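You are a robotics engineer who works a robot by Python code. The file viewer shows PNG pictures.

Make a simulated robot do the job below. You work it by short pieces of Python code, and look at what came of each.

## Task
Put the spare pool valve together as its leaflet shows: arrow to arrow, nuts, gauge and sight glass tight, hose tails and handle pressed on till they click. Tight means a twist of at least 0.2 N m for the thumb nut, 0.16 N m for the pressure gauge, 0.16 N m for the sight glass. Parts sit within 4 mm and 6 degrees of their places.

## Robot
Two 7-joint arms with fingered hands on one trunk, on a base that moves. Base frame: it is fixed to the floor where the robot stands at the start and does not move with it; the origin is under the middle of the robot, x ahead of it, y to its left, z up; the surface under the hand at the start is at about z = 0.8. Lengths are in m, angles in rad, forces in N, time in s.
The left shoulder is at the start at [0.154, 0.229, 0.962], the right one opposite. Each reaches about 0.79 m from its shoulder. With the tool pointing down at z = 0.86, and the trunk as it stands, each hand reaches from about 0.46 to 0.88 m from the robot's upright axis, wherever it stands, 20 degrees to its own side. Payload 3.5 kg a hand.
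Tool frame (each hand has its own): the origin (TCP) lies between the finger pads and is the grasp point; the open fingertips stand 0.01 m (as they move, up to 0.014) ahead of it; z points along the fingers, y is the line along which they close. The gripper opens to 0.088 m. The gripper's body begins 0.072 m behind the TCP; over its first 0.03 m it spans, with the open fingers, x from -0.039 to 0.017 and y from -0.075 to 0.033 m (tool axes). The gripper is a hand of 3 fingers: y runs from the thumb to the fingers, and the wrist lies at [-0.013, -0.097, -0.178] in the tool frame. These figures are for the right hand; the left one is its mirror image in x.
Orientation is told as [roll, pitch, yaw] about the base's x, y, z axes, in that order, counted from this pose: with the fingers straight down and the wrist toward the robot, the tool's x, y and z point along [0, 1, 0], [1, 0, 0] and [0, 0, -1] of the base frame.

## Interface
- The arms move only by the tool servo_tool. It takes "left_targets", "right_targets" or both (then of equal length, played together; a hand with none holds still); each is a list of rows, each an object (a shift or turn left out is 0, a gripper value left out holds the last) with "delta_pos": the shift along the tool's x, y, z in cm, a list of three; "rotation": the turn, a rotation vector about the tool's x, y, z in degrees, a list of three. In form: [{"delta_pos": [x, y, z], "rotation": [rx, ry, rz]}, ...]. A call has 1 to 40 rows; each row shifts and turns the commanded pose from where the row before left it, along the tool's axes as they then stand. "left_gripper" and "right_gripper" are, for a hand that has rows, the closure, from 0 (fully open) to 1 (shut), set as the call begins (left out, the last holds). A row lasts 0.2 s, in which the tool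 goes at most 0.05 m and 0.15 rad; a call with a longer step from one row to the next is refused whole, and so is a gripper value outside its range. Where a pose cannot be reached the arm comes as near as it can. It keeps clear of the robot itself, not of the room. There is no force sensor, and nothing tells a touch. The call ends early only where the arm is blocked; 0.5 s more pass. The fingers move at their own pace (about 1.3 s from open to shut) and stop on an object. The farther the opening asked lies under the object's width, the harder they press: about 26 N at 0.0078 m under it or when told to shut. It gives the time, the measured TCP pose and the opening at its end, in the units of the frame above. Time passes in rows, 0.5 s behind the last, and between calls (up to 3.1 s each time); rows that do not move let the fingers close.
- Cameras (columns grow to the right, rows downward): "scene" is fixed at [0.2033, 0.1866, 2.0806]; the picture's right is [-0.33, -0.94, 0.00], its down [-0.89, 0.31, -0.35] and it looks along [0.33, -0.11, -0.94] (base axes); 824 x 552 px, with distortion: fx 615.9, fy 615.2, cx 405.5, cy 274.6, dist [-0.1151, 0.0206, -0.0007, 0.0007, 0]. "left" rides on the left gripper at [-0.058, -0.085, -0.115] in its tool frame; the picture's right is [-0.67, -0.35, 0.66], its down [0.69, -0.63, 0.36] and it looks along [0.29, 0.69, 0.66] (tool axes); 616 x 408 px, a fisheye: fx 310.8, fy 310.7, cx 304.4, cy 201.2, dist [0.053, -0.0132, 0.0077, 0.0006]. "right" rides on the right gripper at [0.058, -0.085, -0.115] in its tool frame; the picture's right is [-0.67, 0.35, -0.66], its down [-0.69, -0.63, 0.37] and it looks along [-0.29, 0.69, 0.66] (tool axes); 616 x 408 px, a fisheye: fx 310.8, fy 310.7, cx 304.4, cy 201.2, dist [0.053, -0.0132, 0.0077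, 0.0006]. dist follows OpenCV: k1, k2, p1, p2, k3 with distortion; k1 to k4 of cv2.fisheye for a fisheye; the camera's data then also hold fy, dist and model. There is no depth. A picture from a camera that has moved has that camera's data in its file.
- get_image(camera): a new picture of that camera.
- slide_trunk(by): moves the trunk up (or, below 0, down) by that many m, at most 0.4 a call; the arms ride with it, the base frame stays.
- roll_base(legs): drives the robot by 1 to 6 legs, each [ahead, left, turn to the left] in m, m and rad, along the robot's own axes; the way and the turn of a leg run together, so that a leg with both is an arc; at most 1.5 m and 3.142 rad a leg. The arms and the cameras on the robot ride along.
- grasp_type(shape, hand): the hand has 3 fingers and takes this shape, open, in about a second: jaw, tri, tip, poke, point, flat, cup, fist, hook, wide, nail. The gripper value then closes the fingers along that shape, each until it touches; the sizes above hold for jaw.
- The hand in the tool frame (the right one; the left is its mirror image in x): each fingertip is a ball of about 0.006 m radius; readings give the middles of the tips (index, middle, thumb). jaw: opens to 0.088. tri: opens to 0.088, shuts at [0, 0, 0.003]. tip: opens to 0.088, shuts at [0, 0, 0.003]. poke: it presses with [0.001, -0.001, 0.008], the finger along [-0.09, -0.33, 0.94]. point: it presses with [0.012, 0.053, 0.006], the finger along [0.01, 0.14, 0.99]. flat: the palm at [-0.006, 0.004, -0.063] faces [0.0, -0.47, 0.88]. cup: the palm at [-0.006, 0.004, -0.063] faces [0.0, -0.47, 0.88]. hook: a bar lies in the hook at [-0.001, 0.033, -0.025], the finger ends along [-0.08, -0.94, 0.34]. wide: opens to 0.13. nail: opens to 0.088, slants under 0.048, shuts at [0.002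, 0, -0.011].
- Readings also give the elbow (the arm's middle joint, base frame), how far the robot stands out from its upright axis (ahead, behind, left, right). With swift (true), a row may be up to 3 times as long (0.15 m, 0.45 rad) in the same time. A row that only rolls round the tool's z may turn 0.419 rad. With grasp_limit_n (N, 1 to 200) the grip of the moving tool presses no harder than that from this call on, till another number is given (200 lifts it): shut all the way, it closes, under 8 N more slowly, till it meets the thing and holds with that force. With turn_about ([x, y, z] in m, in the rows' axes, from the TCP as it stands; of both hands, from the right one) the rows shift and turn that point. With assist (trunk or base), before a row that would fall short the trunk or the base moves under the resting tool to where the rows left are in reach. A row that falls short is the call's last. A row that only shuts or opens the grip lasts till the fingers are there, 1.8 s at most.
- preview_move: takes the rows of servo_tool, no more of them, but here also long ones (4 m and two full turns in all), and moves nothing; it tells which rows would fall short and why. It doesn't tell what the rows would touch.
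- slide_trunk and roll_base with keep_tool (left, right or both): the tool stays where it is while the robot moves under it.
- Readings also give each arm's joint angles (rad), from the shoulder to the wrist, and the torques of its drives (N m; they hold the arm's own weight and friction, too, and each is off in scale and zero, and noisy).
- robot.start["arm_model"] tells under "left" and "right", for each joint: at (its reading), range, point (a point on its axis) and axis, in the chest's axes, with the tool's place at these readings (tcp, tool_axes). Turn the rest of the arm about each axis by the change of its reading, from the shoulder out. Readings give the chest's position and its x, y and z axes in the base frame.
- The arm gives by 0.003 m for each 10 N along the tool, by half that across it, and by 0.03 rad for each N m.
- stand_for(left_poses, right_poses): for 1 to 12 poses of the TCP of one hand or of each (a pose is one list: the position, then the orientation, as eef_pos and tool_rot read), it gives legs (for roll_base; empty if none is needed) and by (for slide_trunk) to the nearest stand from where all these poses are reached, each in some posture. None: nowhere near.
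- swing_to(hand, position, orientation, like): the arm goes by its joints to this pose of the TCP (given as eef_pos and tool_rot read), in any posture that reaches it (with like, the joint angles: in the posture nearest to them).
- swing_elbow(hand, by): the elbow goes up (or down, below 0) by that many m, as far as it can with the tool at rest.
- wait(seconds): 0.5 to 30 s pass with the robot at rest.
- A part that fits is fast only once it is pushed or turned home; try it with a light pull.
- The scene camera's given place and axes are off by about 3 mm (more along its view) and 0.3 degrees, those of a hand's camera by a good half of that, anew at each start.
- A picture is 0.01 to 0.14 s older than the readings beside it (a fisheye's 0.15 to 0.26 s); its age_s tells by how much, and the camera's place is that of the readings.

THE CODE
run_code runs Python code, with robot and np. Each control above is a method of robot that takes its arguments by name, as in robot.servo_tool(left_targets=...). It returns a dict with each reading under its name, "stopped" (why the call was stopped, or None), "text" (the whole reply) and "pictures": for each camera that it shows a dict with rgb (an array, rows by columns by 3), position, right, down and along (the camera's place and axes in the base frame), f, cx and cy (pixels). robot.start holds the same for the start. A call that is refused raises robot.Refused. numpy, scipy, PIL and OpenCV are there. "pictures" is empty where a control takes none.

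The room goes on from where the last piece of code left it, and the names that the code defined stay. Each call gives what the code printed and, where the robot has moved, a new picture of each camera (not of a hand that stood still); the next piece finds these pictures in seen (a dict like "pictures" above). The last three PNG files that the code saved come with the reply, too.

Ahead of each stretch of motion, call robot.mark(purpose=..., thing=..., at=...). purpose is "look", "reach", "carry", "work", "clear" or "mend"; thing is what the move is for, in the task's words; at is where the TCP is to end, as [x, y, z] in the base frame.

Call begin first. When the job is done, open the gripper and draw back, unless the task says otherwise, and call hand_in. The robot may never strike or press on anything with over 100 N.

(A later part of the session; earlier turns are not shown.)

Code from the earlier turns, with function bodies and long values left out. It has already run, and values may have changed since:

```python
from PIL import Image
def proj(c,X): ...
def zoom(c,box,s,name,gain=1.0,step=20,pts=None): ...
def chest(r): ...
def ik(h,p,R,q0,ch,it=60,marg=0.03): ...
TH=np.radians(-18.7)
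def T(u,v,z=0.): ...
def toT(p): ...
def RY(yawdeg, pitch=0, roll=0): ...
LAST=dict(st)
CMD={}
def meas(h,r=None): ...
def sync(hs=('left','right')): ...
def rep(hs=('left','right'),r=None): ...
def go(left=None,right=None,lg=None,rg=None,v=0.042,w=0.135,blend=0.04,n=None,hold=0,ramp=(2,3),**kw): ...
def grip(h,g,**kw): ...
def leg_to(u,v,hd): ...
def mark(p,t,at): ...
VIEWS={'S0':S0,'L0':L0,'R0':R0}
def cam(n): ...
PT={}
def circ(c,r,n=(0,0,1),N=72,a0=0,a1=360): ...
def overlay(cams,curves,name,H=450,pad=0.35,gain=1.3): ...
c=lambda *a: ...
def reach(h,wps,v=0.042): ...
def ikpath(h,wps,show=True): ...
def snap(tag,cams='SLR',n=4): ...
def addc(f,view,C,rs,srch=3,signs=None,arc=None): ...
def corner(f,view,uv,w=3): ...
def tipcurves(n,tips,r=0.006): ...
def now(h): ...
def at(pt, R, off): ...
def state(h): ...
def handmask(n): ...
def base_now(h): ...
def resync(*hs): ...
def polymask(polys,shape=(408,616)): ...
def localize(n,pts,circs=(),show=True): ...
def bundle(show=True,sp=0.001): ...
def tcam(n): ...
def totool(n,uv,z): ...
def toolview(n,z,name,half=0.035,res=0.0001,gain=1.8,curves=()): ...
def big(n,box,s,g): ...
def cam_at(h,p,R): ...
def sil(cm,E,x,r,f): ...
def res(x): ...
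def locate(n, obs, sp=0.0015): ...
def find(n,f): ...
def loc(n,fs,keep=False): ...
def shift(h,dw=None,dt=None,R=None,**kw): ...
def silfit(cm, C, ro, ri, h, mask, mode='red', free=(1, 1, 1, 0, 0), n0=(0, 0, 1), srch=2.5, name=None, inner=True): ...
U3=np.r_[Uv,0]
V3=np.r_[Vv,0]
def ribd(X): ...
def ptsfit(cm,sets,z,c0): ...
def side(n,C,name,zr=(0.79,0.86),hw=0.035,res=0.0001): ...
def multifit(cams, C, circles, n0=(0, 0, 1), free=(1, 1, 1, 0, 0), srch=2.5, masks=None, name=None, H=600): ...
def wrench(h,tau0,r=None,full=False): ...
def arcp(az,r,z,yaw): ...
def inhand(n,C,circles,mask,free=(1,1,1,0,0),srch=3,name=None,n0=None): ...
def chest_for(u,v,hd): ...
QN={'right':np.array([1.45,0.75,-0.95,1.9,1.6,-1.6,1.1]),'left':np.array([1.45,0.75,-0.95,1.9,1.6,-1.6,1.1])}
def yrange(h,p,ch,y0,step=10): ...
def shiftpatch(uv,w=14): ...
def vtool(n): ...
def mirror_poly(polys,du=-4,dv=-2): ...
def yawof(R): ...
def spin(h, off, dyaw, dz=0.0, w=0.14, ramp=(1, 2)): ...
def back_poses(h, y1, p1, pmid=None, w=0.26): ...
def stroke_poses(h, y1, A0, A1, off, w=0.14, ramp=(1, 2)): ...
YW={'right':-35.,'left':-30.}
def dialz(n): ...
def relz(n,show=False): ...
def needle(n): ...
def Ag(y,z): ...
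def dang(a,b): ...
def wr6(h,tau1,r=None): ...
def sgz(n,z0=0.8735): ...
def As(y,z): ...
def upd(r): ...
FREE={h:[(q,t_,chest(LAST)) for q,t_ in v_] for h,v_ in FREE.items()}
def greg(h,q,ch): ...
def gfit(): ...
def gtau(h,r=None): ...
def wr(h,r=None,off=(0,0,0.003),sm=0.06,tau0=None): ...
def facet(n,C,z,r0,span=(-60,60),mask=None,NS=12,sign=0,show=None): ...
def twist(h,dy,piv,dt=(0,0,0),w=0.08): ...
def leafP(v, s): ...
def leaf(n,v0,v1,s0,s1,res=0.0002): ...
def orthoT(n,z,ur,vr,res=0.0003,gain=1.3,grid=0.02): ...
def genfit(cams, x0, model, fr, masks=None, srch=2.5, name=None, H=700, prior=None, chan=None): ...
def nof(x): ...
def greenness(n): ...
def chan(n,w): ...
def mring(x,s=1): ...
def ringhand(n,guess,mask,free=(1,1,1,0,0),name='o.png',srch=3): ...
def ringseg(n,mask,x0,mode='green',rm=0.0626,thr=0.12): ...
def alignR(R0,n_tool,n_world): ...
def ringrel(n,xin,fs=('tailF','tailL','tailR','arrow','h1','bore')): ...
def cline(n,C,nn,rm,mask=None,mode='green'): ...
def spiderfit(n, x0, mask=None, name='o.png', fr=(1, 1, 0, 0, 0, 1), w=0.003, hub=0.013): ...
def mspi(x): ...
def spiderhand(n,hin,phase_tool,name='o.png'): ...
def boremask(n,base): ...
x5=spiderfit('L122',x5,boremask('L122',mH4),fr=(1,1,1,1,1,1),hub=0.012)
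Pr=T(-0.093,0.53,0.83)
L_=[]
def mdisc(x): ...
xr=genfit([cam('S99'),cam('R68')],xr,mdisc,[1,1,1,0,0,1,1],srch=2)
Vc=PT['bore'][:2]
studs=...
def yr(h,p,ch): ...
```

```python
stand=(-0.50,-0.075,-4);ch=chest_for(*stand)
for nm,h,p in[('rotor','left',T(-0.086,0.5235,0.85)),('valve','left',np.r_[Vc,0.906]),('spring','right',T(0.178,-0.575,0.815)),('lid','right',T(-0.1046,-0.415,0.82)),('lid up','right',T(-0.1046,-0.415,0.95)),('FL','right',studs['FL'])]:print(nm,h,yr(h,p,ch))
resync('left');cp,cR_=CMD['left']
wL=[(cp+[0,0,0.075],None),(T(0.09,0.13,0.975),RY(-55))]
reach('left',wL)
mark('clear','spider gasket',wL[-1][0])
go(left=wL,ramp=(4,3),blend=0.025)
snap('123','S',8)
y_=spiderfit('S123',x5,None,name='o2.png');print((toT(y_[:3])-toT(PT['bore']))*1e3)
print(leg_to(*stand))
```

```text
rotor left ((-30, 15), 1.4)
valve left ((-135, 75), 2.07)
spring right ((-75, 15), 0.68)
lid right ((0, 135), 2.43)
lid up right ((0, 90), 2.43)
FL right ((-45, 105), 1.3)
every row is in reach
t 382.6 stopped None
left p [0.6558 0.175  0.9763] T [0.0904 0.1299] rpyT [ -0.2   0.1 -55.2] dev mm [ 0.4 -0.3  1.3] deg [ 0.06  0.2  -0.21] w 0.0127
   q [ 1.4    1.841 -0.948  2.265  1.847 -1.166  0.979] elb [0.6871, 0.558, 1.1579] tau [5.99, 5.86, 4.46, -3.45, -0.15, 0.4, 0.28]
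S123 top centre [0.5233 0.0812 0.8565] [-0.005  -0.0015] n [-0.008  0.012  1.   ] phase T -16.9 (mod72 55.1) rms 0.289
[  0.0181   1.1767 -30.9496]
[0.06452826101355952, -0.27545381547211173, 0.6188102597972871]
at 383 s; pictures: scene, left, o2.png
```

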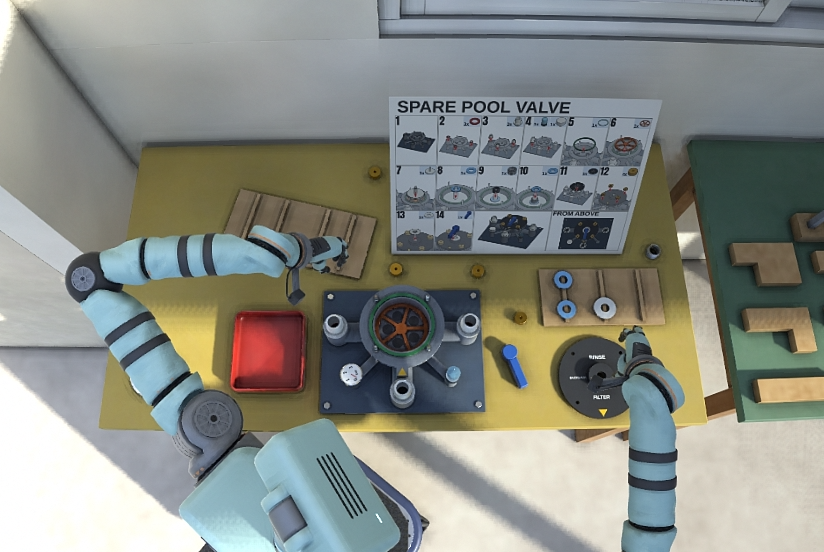

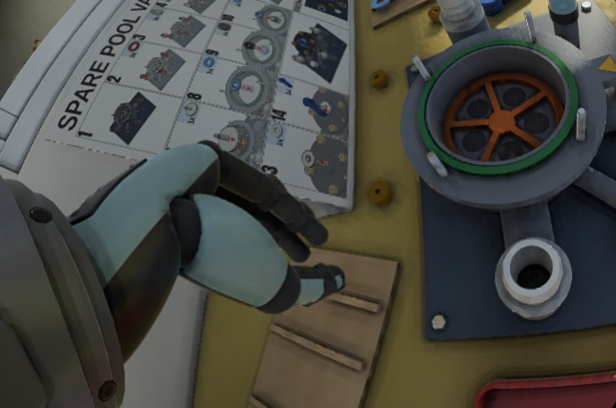

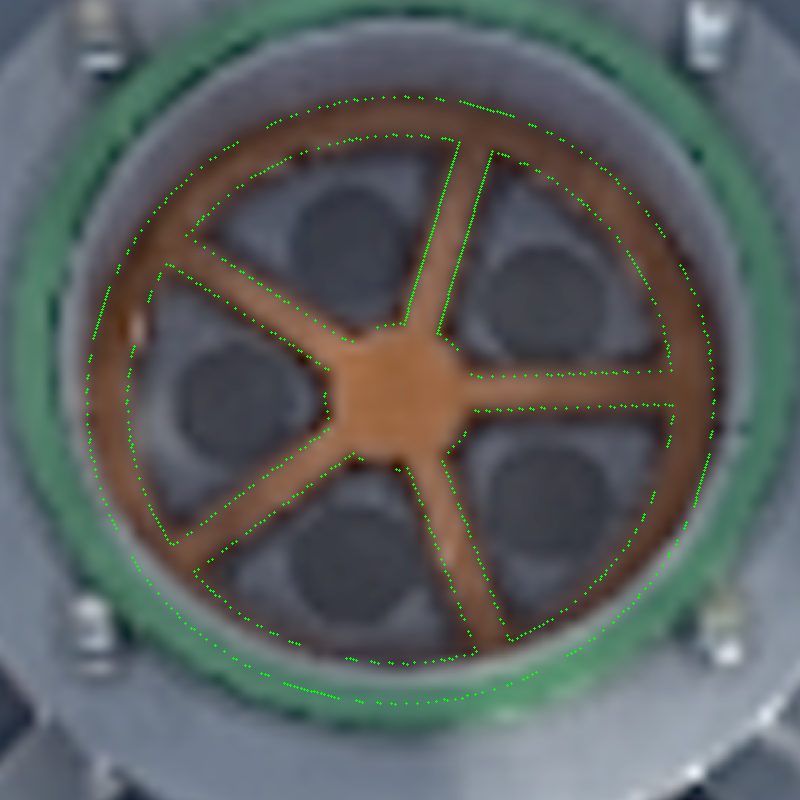

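```python
upd(robot.wait(seconds=0.5));snap('123','LR')
for h in('left','right'):FREE[h].append((LAST[h+'_joint angles'],LAST[h+'_joint torques'],chest(LAST)))
mark('reach','rotor',T(-0.086,0.5235,0.85))
r=upd(robot.roll_base(legs=[leg_to(*stand)]));sync();print(r['stopped'],toT(np.r_[r['robot x, y, heading'][:2],0]),np.degrees(r['robot x, y, heading'][2]-TH));rep()
upd(robot.wait(seconds=0.5));snap('124','SLR')
for h in('left','right'):FREE[h].append((LAST[h+'_joint angles'],LAST[h+'_joint torques'],chest(LAST)))
```

```text
None [-0.4924 -0.0658  0.    ] -2.671325758379705
t 385.6 stopped None
left p [0.5823 0.272  0.9753] T [-0.0103  0.1982] rpyT [ -0.1   0.1 -18.7] dev mm [0. 0. 0.] deg [0. 0. 0.] w 0.0127
   q [ 1.4    1.841 -0.948  2.265  1.847 -1.166  0.979] elb [0.3769, 0.599, 1.1607] tau [6.59, 5.52, 4.71, -3.18, -0.18, 0.36, 0.23]
right p [ 0.5613 -0.2901  0.9898] T [ 0.15  -0.341] rpyT [ 0.1 -0.3 16.6] dev mm [0. 0. 0.] deg [0. 0. 0.] w 0.0593
   q [ 1.518  1.136 -0.848  1.471  1.782 -1.491  0.768] elb [0.1899, -0.3492, 1.0886] tau [14.7, 5.31, 9.11, 0.24, -0.16, 0.24, -0.04]
at 386 s; pictures: scene, right, left
```

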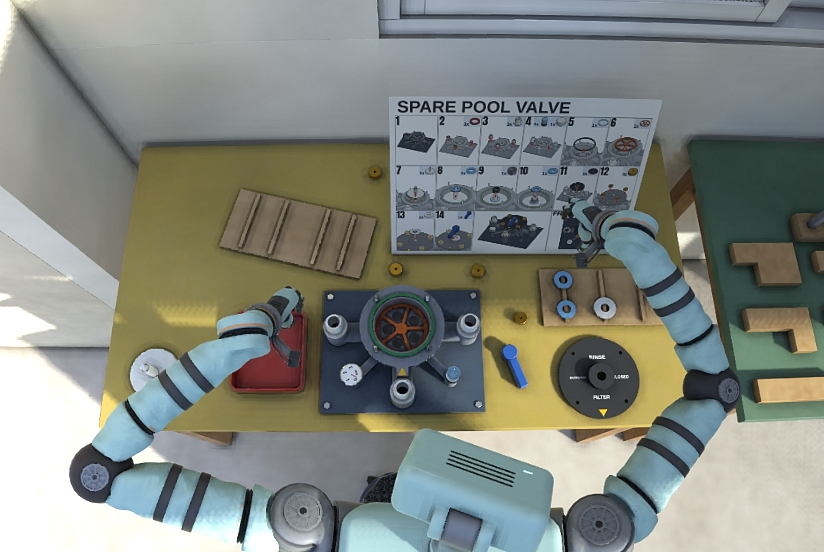

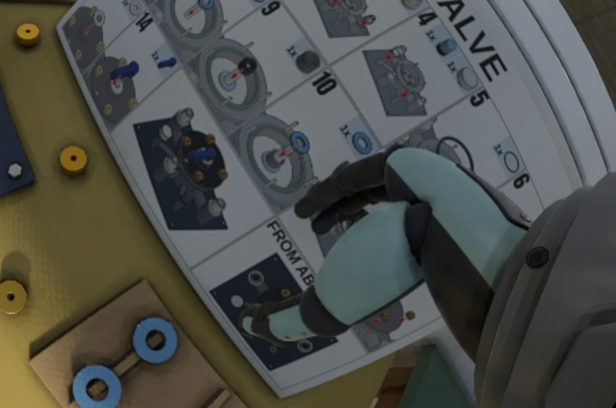

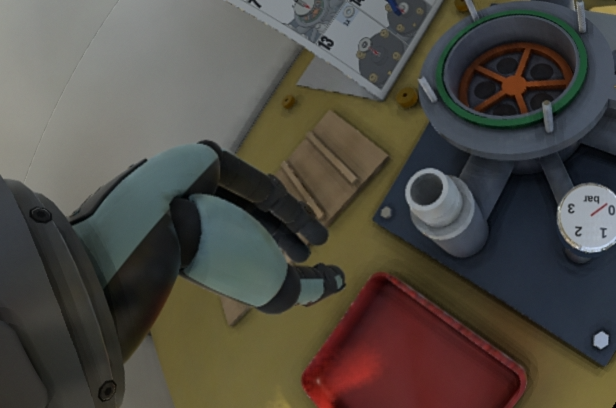

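```python
gfit()
loc('L124',['tailL','boltFL','boltNL','nutA','bore']);print('true-reading',vtool('L124')[0]-meas('left')[0])
resync('left');yr_=25
ph=at(np.r_[xr[:2],0.900],RY(yr_),[0.002,-0.002,0])
wL=[(T(0.0,0.38,0.965),RY(5)),(ph+[0,0,0.035],RY(yr_)),(ph,RY(yr_))]
reach('left',wL);ikpath('left',wL)
```

```text
[ 1.508  1.526  0.177  1.094  0.608 -0.003  0.007 -0.008] rms [0.66 0.77 0.74 0.76 0.45 0.44 0.77]
L124 corr [-1.  -0.7  0.4] [-0.02  0.    0.08] {'tailL': 0.3, 'boltFL': 0.8, 'boltNL': 0.2, 'nutA': 0.2, 'bore': 0.7}
  tool [0.5836 0.274  0.9725] [-0.0097  0.2005]
true-reading [ 0.0004 -0.0001 -0.0037]
every row is in reach
[-0.     0.38   0.965] e 0.0001 [ 1.26  2.09 -1.1   2.    1.85 -0.94  0.8 ] elb [-0.38  0.44  1.19]
[-0.083  0.523  0.935] e 0.0000 [ 1.19  2.34 -1.4   1.9   1.88 -0.65  0.66] elb [-0.44  0.43  1.21]
[-0.083  0.523  0.9  ] e 0.0000 [ 1.15  2.29 -1.46  1.91  1.74 -0.54  0.73] elb [-0.42  0.43  1.21]
at 386 s; pictures: scene
```

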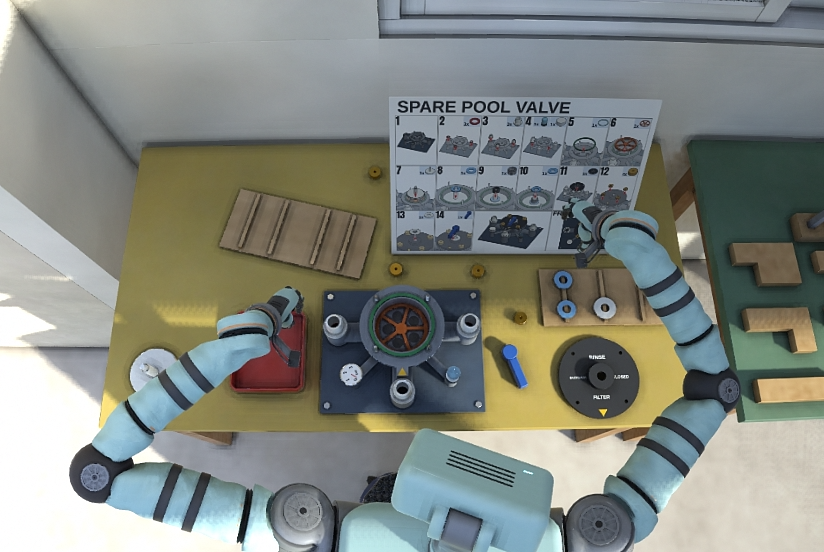

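```python
yr_=35;ph=at(np.r_[xr[:2],0.900],RY(yr_),[0.002,-0.002,0])
wL=[(T(0.0,0.38,0.965),RY(8)),(ph+[0,0,0.035],RY(yr_)),(ph,RY(yr_))]
go(left=wL,lg=0.55,ramp=(2,4));YW['left']=yr_
upd(robot.wait(seconds=0.5));snap('125','L')
zoom(cam('L125'),(250,170,480,370),5,'z.png',0.9)
```

```text
t 389.5 stopped None
left p [0.6196 0.5991 0.9008] T [-0.0798  0.52  ] rpyT [ 0.   0.3 34.9] dev mm [ 1.7 -3.8  0.8] deg [-0.08  0.28 -0.09] w 0.0384
   q [ 1.1    2.293 -1.391  1.953  1.574 -0.644  1.115] elb [0.2658, 0.6198, 1.2138] tau [2.1, 8.31, 4.41, -3.91, -0.18, 0.26, 0.25]
at 390 s; pictures: scene, left, z.png
```

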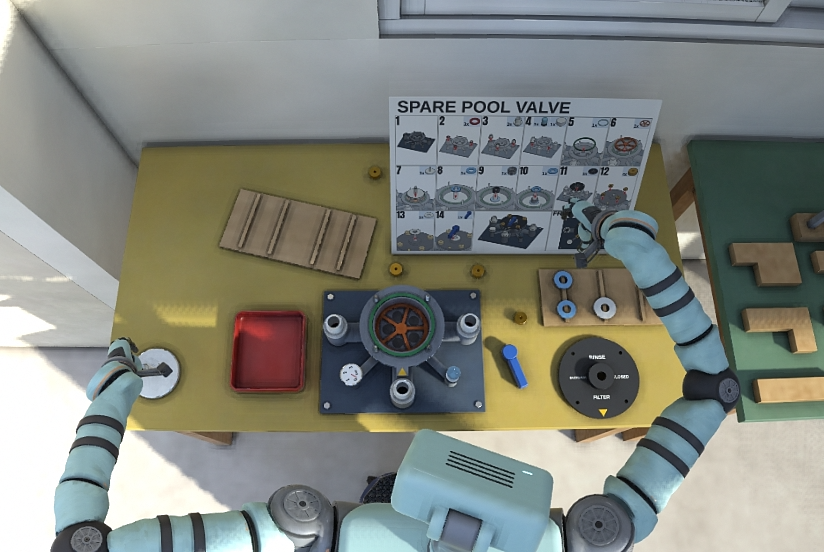

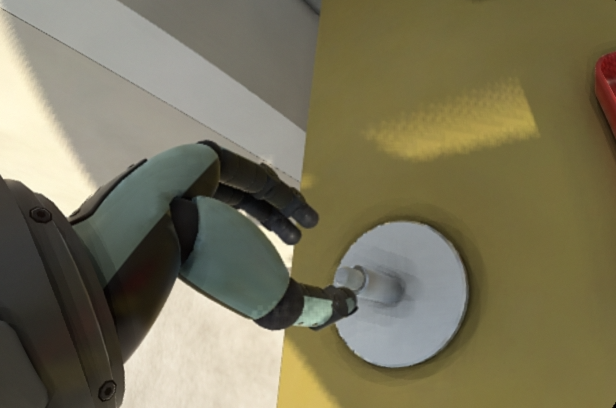

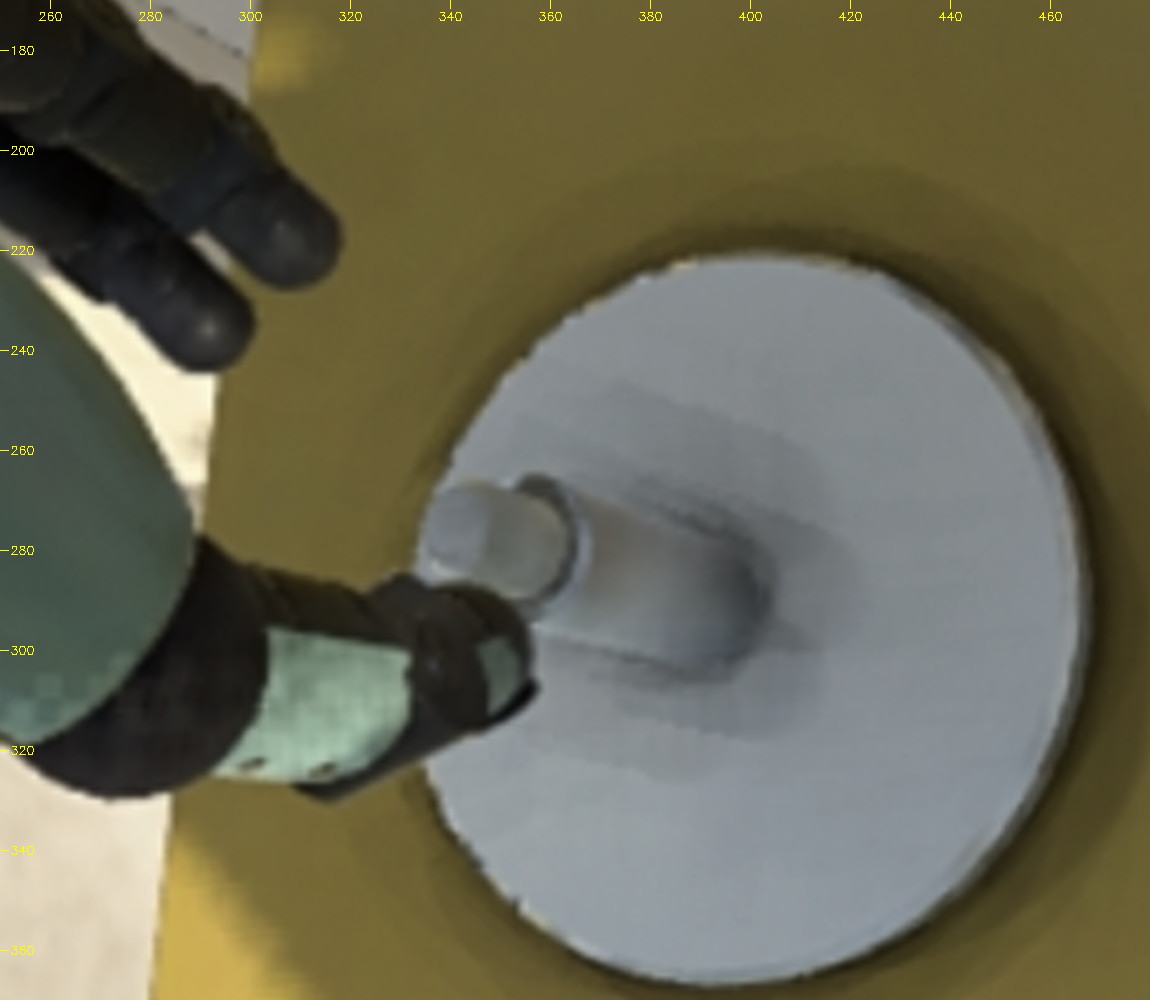

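```python
mH5=polymask([[(0,120),(215,135),(275,165),(322,212),(305,245),(290,276),(335,282),(355,292),(360,310),(280,335),(0,408)]])
def mdisc(x):r,h=x[5:7];return x[:3],nof(x),[(0,r,-1,80,280),(-h,r,-1,-60,60)]
xr=genfit([cam('L125')],np.r_[xr[:2],0.811,0,0,0.0535,0.01],mdisc,[1,1,0,0,0,1,0],masks=[mH5],srch=5)
xr=genfit([cam('L125'),cam('S99')],xr,mdisc,[1,1,1,0,0,1,1],masks=[mH5,None],srch=2)
p,R=vtool('L125');print(R.T@(xr[:3]-p),p)
cm=cam('L125');cur=[circ(xr[:3],xr[5],N=60),circ(xr[:3]-[0,0,xr[6]],xr[5],N=60)]+[circ(np.r_[xr[:2],z_],r_,N=30) for z_,r_ in((xr[2],0.009),(0.861,0.009),(0.861,0.0065),(0.875,0.0065),(0.878,0.0045))]
zoom(cm,(320,240,420,330),11,'z.png',0.9,pts=proj(cm,np.vstack(cur)))
```

```text
fit [0.6142 0.6047 0.811 ] T [-0.0868  0.5235] [0. 0. 1.] [52.5 10. ] med 0.35 82
fit [0.6147 0.6048 0.8074] T [-0.0863  0.5238] [0. 0. 1.] [54.3 -0.1] med 0.28 197
[ 0.0047 -0.0013  0.0889] [0.6177 0.6008 0.8963]
at 390 s; pictures: z.png
```

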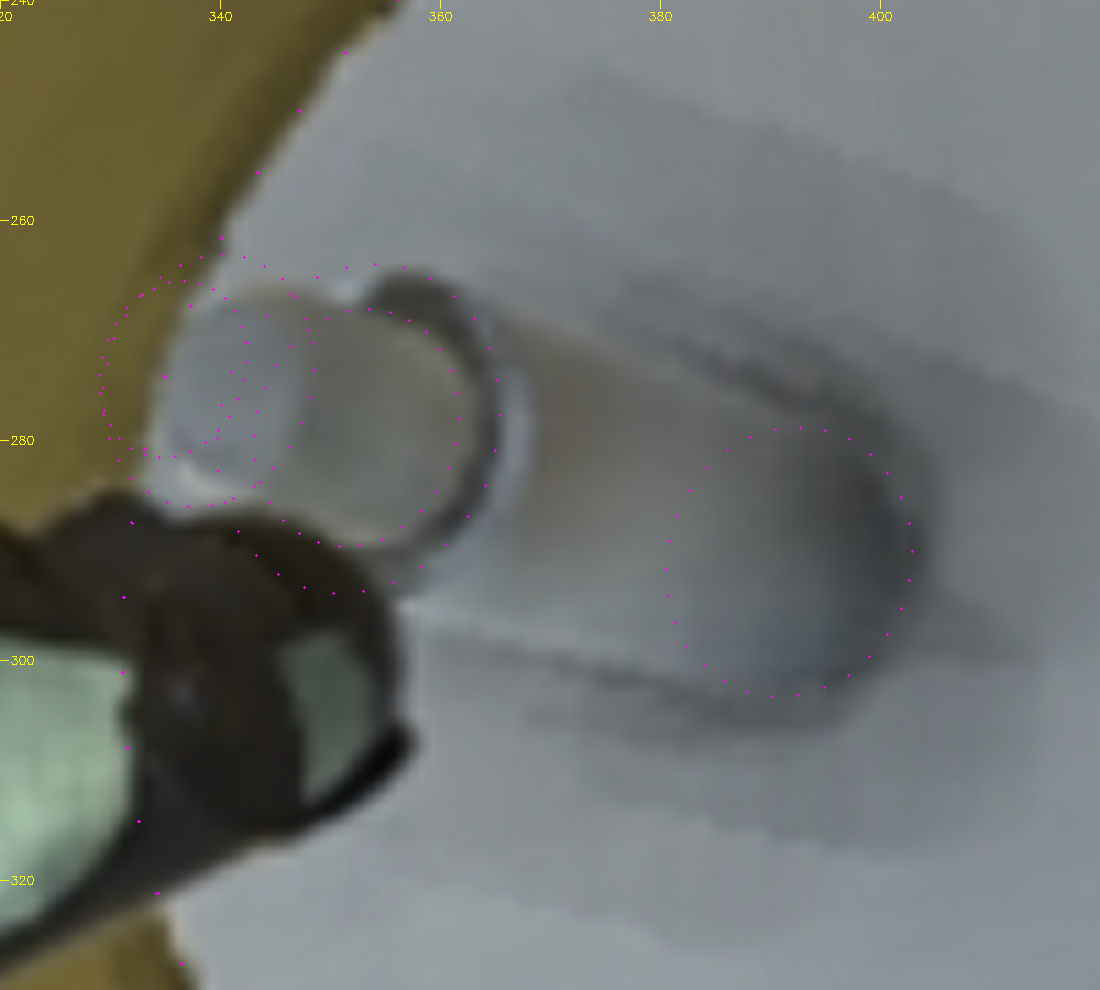

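```python
mark('reach','rotor',np.r_[xr[:2],0.846])
resync('left');cp,cR_=CMD['left'];d=cR_@np.array([0.0025,0.0003,0])
go(left=[(cp+d+[0,0,-0.012],RY(yr_)),(cp+d+[0,0,-0.051],RY(yr_))],v=0.016,blend=0.008,ramp=(1,3))
upd(robot.wait(seconds=0.5));snap('126','L');p,R=vtool('L126')
def mdisc(x):r,h=x[5:7];return x[:3],nof(x),[(0,r,-1,70,290),(-h,r,0,-45,45)]
x6=genfit([cam('L126')],np.r_[xr[:2],0.8088,0,0,0.054,0.008],mdisc,[1,1,0,0,0,1,0],masks=[mH5],srch=4,name='o.png');print(R.T@(x6[:3]-p),p)
```

```text
t 391.6 stopped None
left p [0.6192 0.6051 0.8483] T [-0.0821  0.5255] rpyT [ 0.2 -0.2 34.9] dev mm [ 0.9  3.2 -0.5] deg [ 0.27 -0.1  -0.08] w 0.0384
   q [ 1.103  2.208 -1.527  1.941  1.272 -0.532  1.321] elb [0.2868, 0.6263, 1.1968] tau [3.22, 8.51, 3.95, -2.98, -0.23, 0.26, 0.27]
fit [0.617  0.6062 0.8088] T [-0.0846  0.5259] [0. 0. 1.] [53.7  8. ] med 0.43 69
[ 0.0012 -0.0021  0.0374] [0.6191 0.6055 0.8462]
at 392 s; pictures: scene, left, o.png
```

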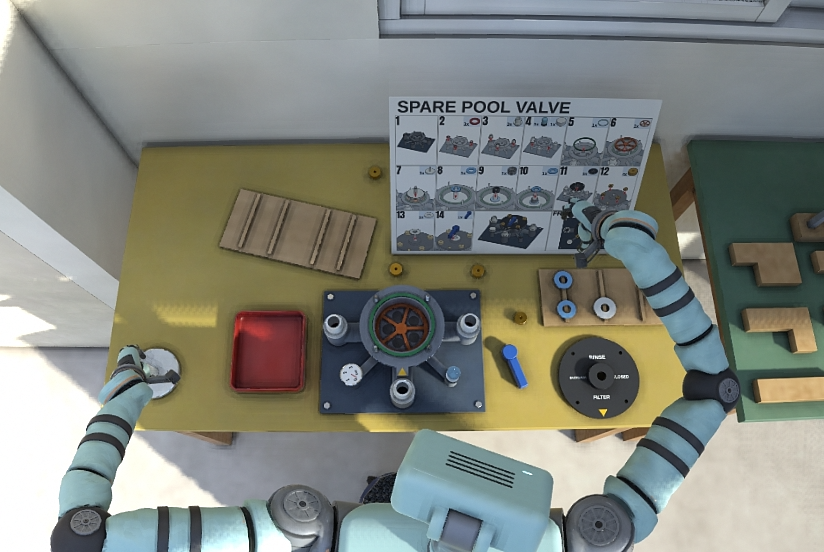

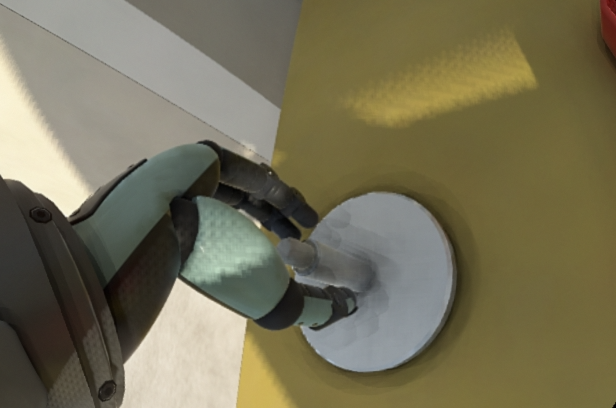

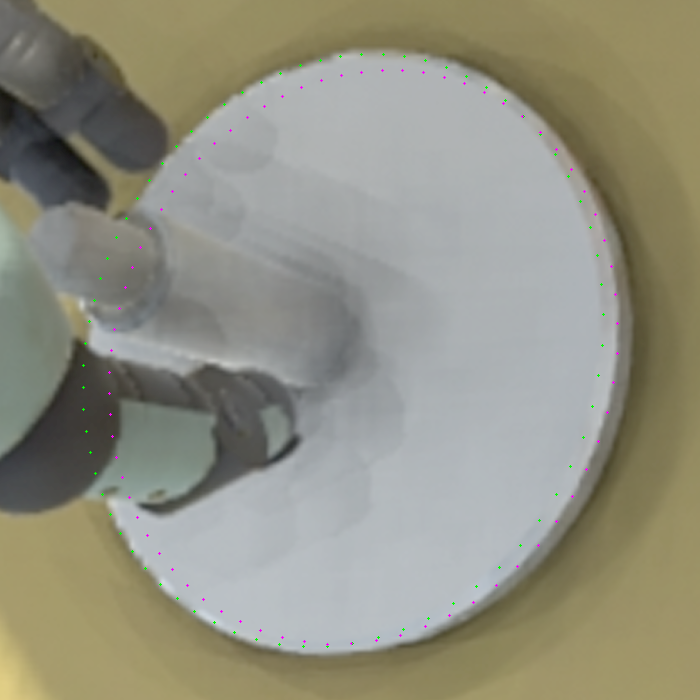

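```python
def mtop(x):return x[:3],nof(x),[(0,x[5],-1,0,360)]
x6=genfit([cam('L126')],np.r_[x6[:2],0.8088,0,0,0.054],mtop,[1,1,0,0,0,1],masks=[mH5],srch=4);print(R.T@(x6[:3]-p),p);rD=x6[5]
grip('left',1,grasp_limit_n=12)
snap('127','L');p,R=vtool('L127')
mH6=polymask([[(0,120),(215,135),(275,170),(330,228),(335,255),(345,268),(349,290),(345,303),(280,335),(0,408)]])
x6=genfit([cam('L127')],x6,mtop,[1,1,1,1,1,0],masks=[mH6],srch=5,name='o.png');hr=(R.T@(x6[:3]-p),R.T@nof(x6));print(hr)
```

```text
fit [0.6162 0.6049 0.8088] T [-0.0849  0.5244] [0. 0. 1.] [54.4] med 0.19 94
[ 0.0001 -0.0032  0.0374] [0.6191 0.6055 0.8462]
t 393.8 stopped None
left p [0.6194 0.6051 0.8486] T [-0.0819  0.5256] rpyT [ 0.2 -0.3 34.9] dev mm [ 1.1  3.2 -0.2] deg [ 0.3  -0.21 -0.08] w 0.0107
   q [ 1.103  2.208 -1.527  1.941  1.274 -0.532  1.319] elb [0.2868, 0.6263, 1.1968] tau [2.54, 8.97, 3.94, -3.22, -0.01, 0.26, 0.2]
tips [[-0.0049, 0.0087, 0.003], [0.0096, 0.0048, 0.0046], [0.0, -0.0198, 0.0027]]
fit [0.6155 0.6052 0.8088] T [-0.0857  0.5244] [-0.003 -0.     1.   ] [54.4] med 0.14 90
(array([ 0.0005, -0.004 ,  0.0375]), array([ 0.0042,  0.0044, -1.    ]))
at 394 s; pictures: scene, left, o.png
```

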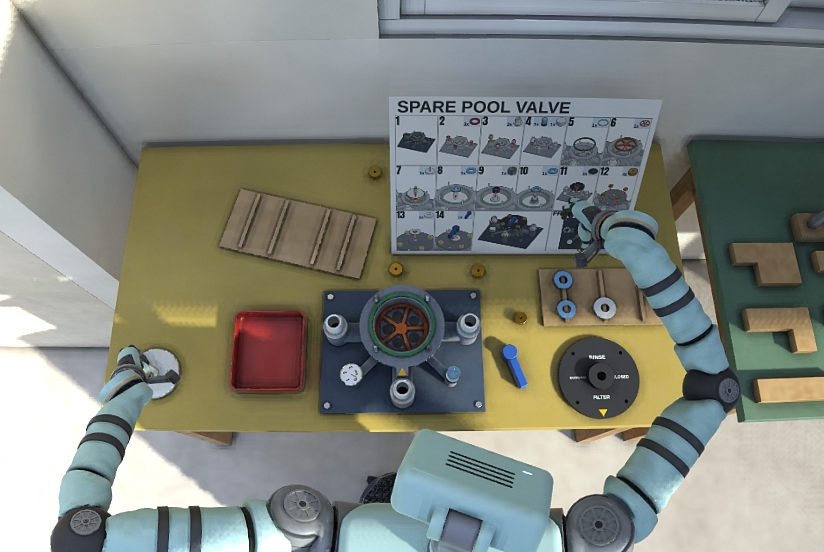

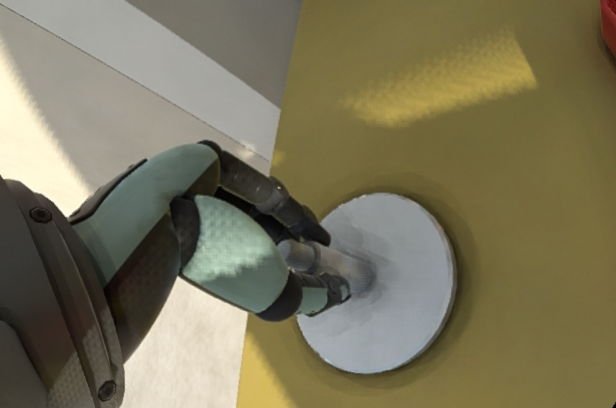

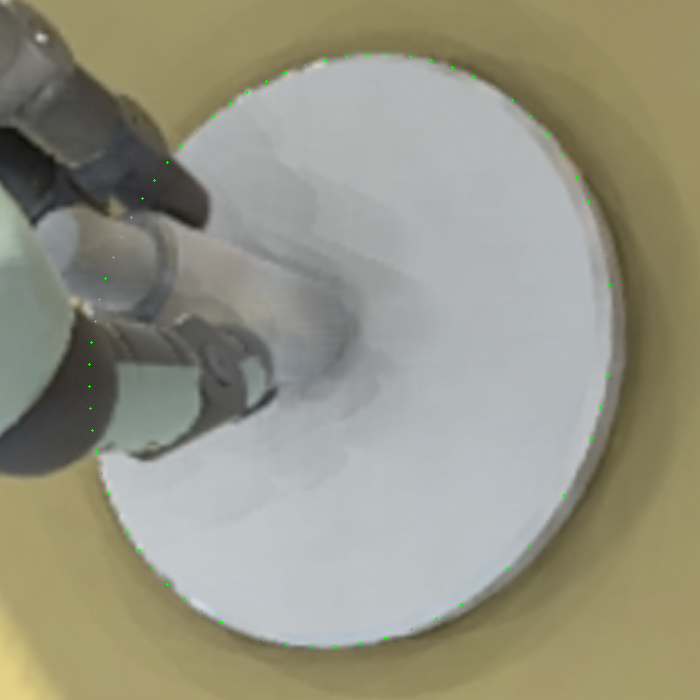

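```python
resync('left');cp,cR_=CMD['left'];yv=-30
pv=at(np.r_[Vc,0.8875+0.007+0.008],RY(yv),hr[0])
wL=[(cp+[0,0,0.11],RY(30)),(T(0.04,0.30,0.985),RY(0)),(pv+[0,0,0.045],RY(yv)),(pv,RY(yv))]
reach('left',wL);ikpath('left',wL)
mark('carry','rotor',np.r_[Vc,0.903])
go(left=wL,v=0.036,w=0.11,ramp=(3,5),blend=0.05);YW['left']=yv
upd(robot.wait(seconds=0.5));snap('128','L');snap('128','S',8)
```

```text
every row is in reach
[-0.082  0.525  0.959] e 0.0000 [ 1.17  2.35 -1.32  1.88  1.88 -0.77  0.8 ] elb [-0.44  0.42  1.22]
[0.04  0.3   0.985] e 0.0000 [ 1.27  1.83 -0.88  1.98  1.82 -1.24  1.03] elb [-0.31  0.45  1.15]
[-0.002 -0.005  0.985] e 0.0000 [ 1.63  1.09 -0.97  2.14  1.75 -1.64  1.46] elb [-0.13  0.33  1.11]
[-0.002 -0.005  0.94 ] e 0.0002 [ 1.53  1.07 -1.    2.17  1.6  -1.59  1.46] elb [-0.13  0.33  1.08]
t 399.6 stopped None
left p [0.5253 0.0755 0.9432] T [-0.0013 -0.0062] rpyT [  0.2  -0.2 -29.7] dev mm [ 0.2 -1.3  3.2] deg [ 0.02 -0.29  0.29] w 0.0088
   q [ 1.573  1.1   -1.026  2.206  1.613 -1.581  1.496] elb [0.5141, 0.4398, 1.0887] tau [11.17, 5.06, 5.94, -1.45, -0.43, 0.31, 0.24]
at 400 s; pictures: scene, left
```

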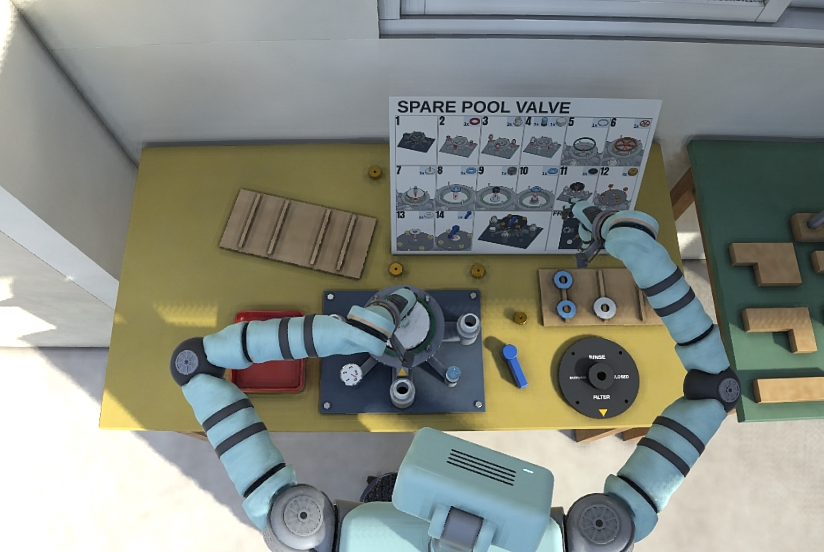

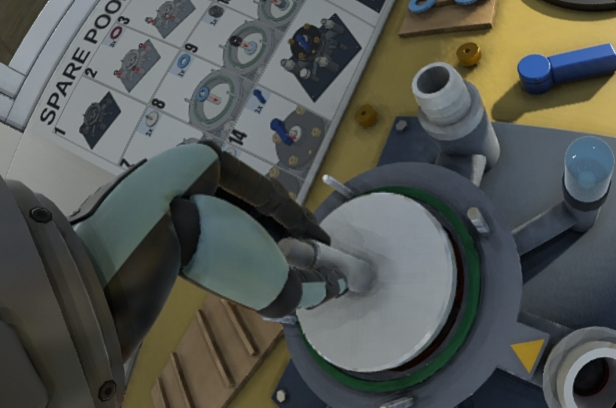

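```python
def rotrel(n,hr,fs,rD=0.0544,fr=(1,1,1,1,1,0),mask=None):
    p,R=loc(n,fs);nn_=R@hr[1]
    x=genfit([cam(n)],np.r_[p+R@hr[0],nn_[:2]/nn_[2]*0.05,rD],mtop,list(fr),masks=[mH6 if mask is None else mask],srch=3)
    overlay([cam(n)],[circ(x[:3],rD,nof(x),72),circ(PT['bore'],0.0559,N=72),circ(PT['flange'],0.0862,N=72)],'o.png',900,0.05,1.3)
    nn_=nof(x);print('rotor-bore u,v mm',((toT(x[:3])-toT(PT['bore']))[:2]*1e3).round(1),'z',x[2].round(4),'tilt',np.degrees(np.arcsin([nn_@U3,nn_@V3])).round(1),'in tool',R.T@(x[:3]-p),(R.T@nn_).round(3))
    return x,(R.T@(x[:3]-p),R.T@nn_)
x6,hr2=rotrel('L128',hr,['tailR','arrow','flange','nutC','boltFL'])
mSc3=polymask([[(300,270),(420,270),(420,305),(408,330),(412,370),(300,370)]],shape=(552,824))
xS=genfit([cam('S128')],x6,mtop,[1,1,0,0,0,0],masks=[mSc3],srch=2,name='o2.png');print((toT(xS[:3])-toT(PT['bore']))*1e3)
```

```text
L128 corr [ 0.2 -1.5 -0.8] [-0.08  0.11 -0.09] {'tailR': 0.4, 'arrow': 0.2, 'flange': 1.0, 'nutC': 0.2, 'boltFL': 0.5}
  tool [0.5259 0.076  0.9391] [-0.0008 -0.0056]
fit [0.5241 0.0785 0.9009] T [-0.0033 -0.0037] [ 0.013 -0.008  1.   ] [54.4] med 0.15 86
rotor-bore u,v mm [ 1.7 -1.1] z 0.9009 tilt [ 0.8 -0.2] in tool [ 0.0002 -0.0032  0.0382] [ 0.007  0.018 -1.   ]
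fit [0.5225 0.0797 0.9009] T [-0.0053 -0.0032] [ 0.013 -0.008  1.   ] [54.4] med 0.15 40
[-0.2242 -0.5308 13.4888]
at 400 s; pictures: o.png, o2.png
```

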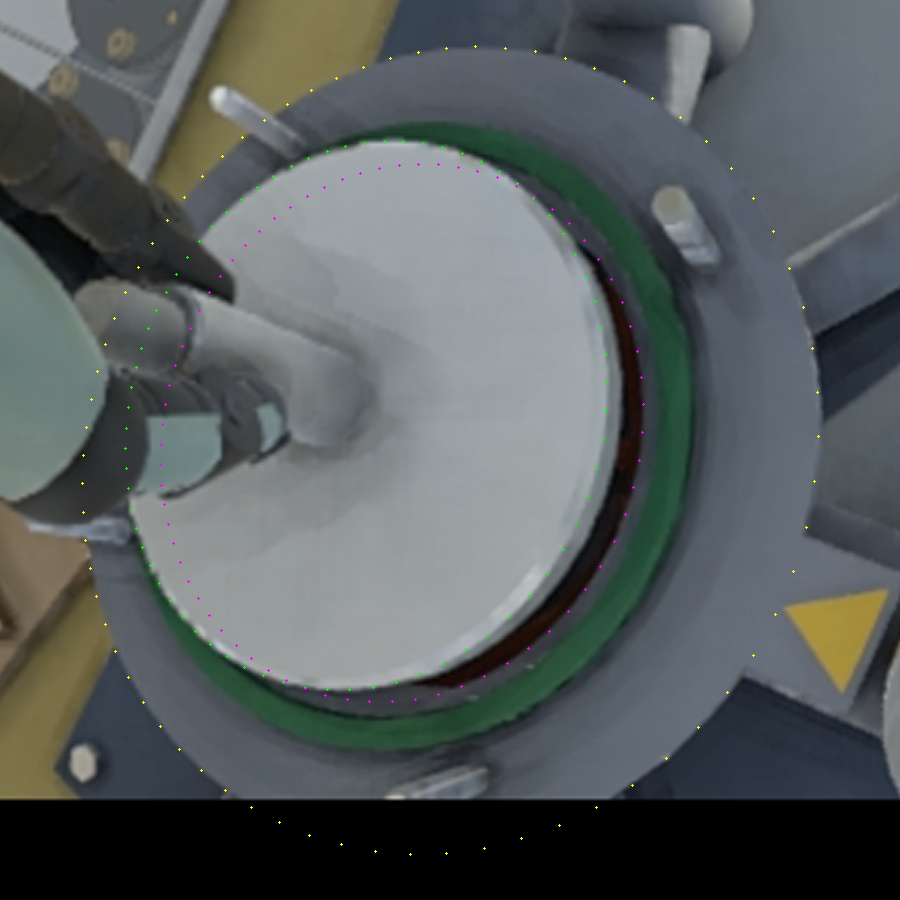

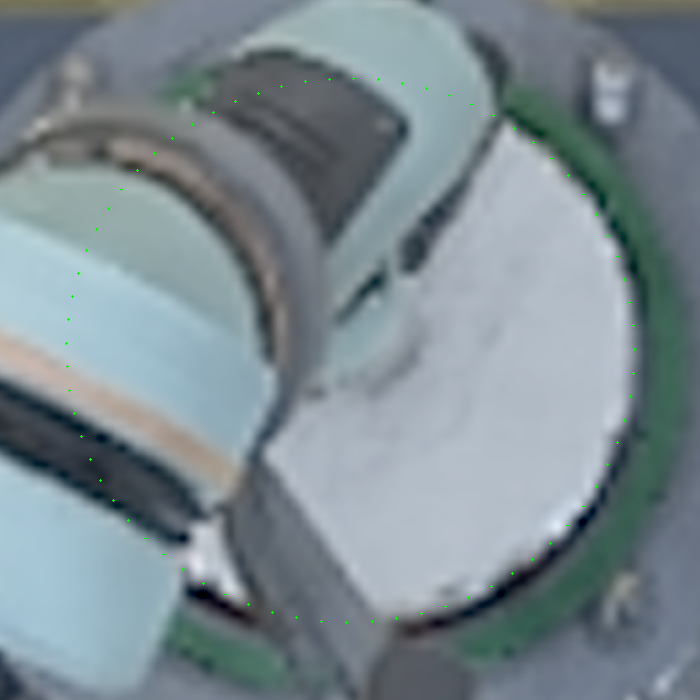

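```python
cp,cR_=CMD['left'];d=-0.0012*U3+0.0009*V3
go(left=[(cp+d+[0,0,-0.003],None),(cp+d+[0,0,-0.015],None)],v=0.005,blend=0.002,ramp=(1,2))
upd(robot.wait(seconds=0.5));wr('left');snap('129','L')
x6,hr2=rotrel('L129',hr2,['tailR','arrow','flange','nutC','boltFL'],mask=boremask('L129',mH6))
```

```text
t 401.3 stopped None
left p [0.5253 0.0769 0.9268] T [-0.0017 -0.0049] rpyT [  0.2  -0.2 -29.9] dev mm [ 1.  -1.1  1.8] deg [-0.02 -0.32  0.06] w 0.0092
   q [ 1.536  1.093 -1.038  2.218  1.562 -1.566  1.501] elb [0.5113, 0.4417, 1.0773] tau [11.76, 4.63, 5.54, -1.69, -0.44, 0.28, 0.19]
  F [-0.5  0.4  2.7] Ftool [-0.1 -0.6 -2.7] M [-0.   -0.01 -0.01] sdMz 0.06 chi2 [0.4]
L129 corr [ 0.6 -0.6 -0.9] [-0.08  0.08 -0.06] {'tailR': 0.4, 'arrow': 0.3, 'flange': 0.4, 'nutC': 0.4, 'boltFL': 0.2}
  tool [0.5247 0.0767 0.9235] [-0.0023 -0.0053]
fit [0.5227 0.0795 0.8854] T [-0.0051 -0.0033] [ 0.023 -0.005  1.   ] [54.4] med 0.15 92
rotor-bore u,v mm [-0.  -0.6] z 0.8854 tilt [1.3 0.1] in tool [ 0.0003 -0.0036  0.0381] [ 0.016  0.024 -1.   ]
at 402 s; pictures: scene, left, o.png
```

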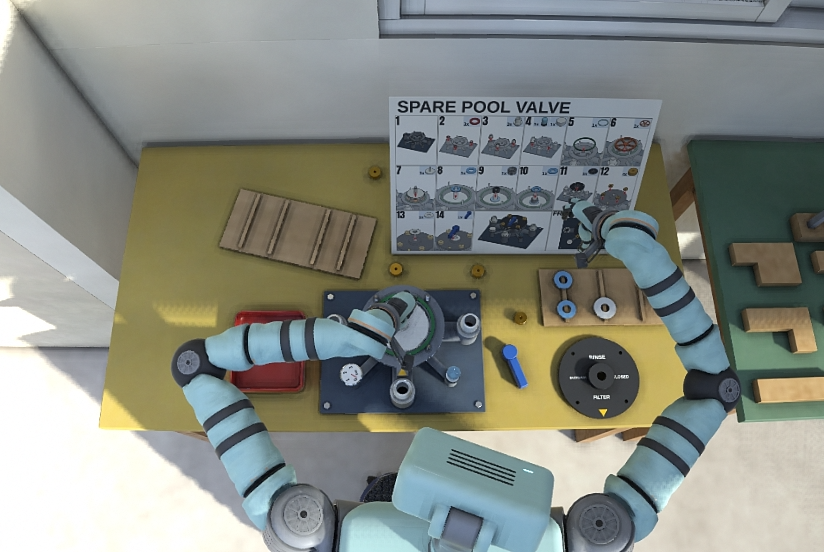

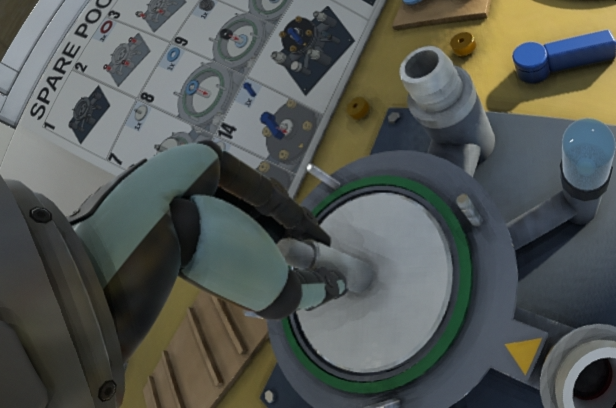

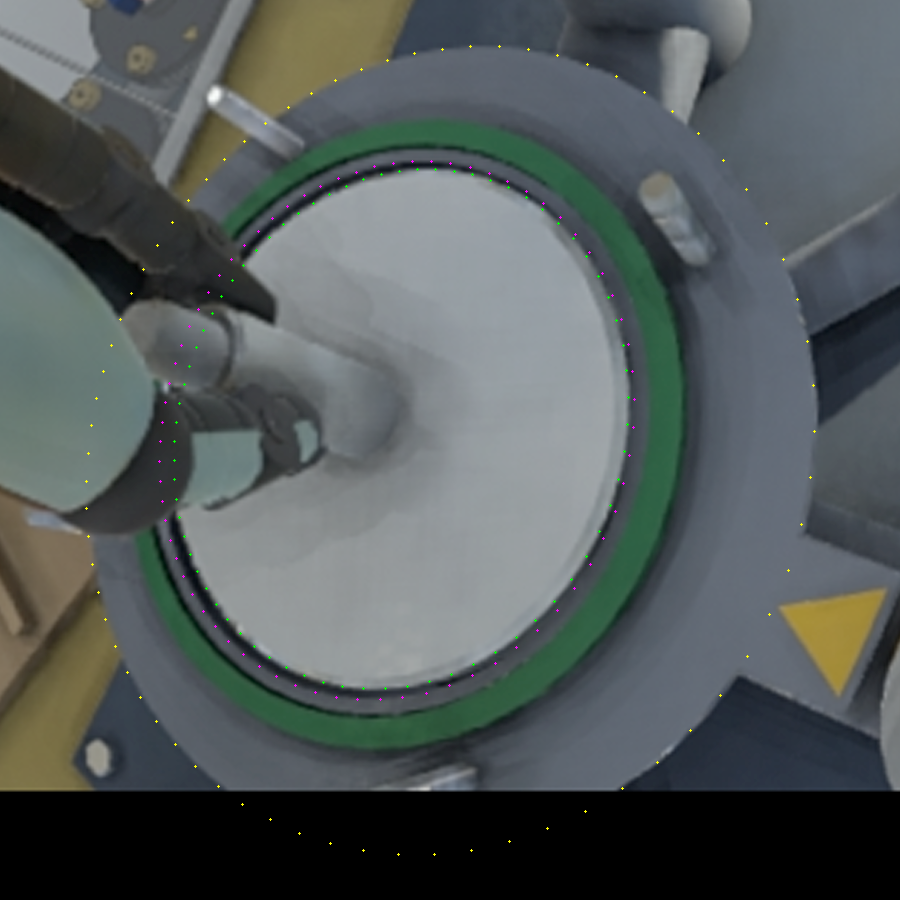

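```python
cp,cR_=CMD['left']
go(left=[(cp+0.0004*V3+[0,0,-0.0205],None)],v=0.006,ramp=(1,3))
upd(robot.wait(seconds=0.5));wr('left');snap('130','L');p,R=loc('L130',['tailR','arrow','flange','nutC','bore']);print(p+R@hr2[0],LAST['left_fingertips'])
Image.fromarray(np.hstack([big('L129',(270,215,400,325),6,1.2),big('L130',(270,215,400,325),6,1.2)])).save('z.png')
```

```text
t 403.2 stopped None
left p [0.5249 0.0786 0.9072] T [-0.0026 -0.0034] rpyT [  0.2  -0.2 -29.9] dev mm [0.5 0.2 2.7] deg [-0.02 -0.32  0.06] w 0.0092
   q [ 1.485  1.086 -1.054  2.227  1.491 -1.543  1.499] elb [0.5098, 0.4471, 1.0647] tau [11.84, 4.56, 5.69, -1.31, -0.38, 0.19, 0.3]
  F [-0.1  0.2  1.8] Ftool [ 0.1 -0.2 -1.8] M [-0.   -0.   -0.05] sdMz 0.06 chi2 [0.1]
L130 corr [-0.6  0.3 -0.3] [-0.06  0.05  0.02] {'tailR': 0.6, 'arrow': 0.2, 'flange': 0.5, 'nutC': 0.4, 'bore': 0.2}
  tool [0.5246 0.0786 0.9036] [-0.0029 -0.0035]
[0.5227 0.0814 0.8655] [[-0.0041, 0.0081, 0.0018], [0.0094, 0.0061, 0.0029], [0.0002, -0.0157, 0.0021]]
at 404 s; pictures: scene, left, z.png
```

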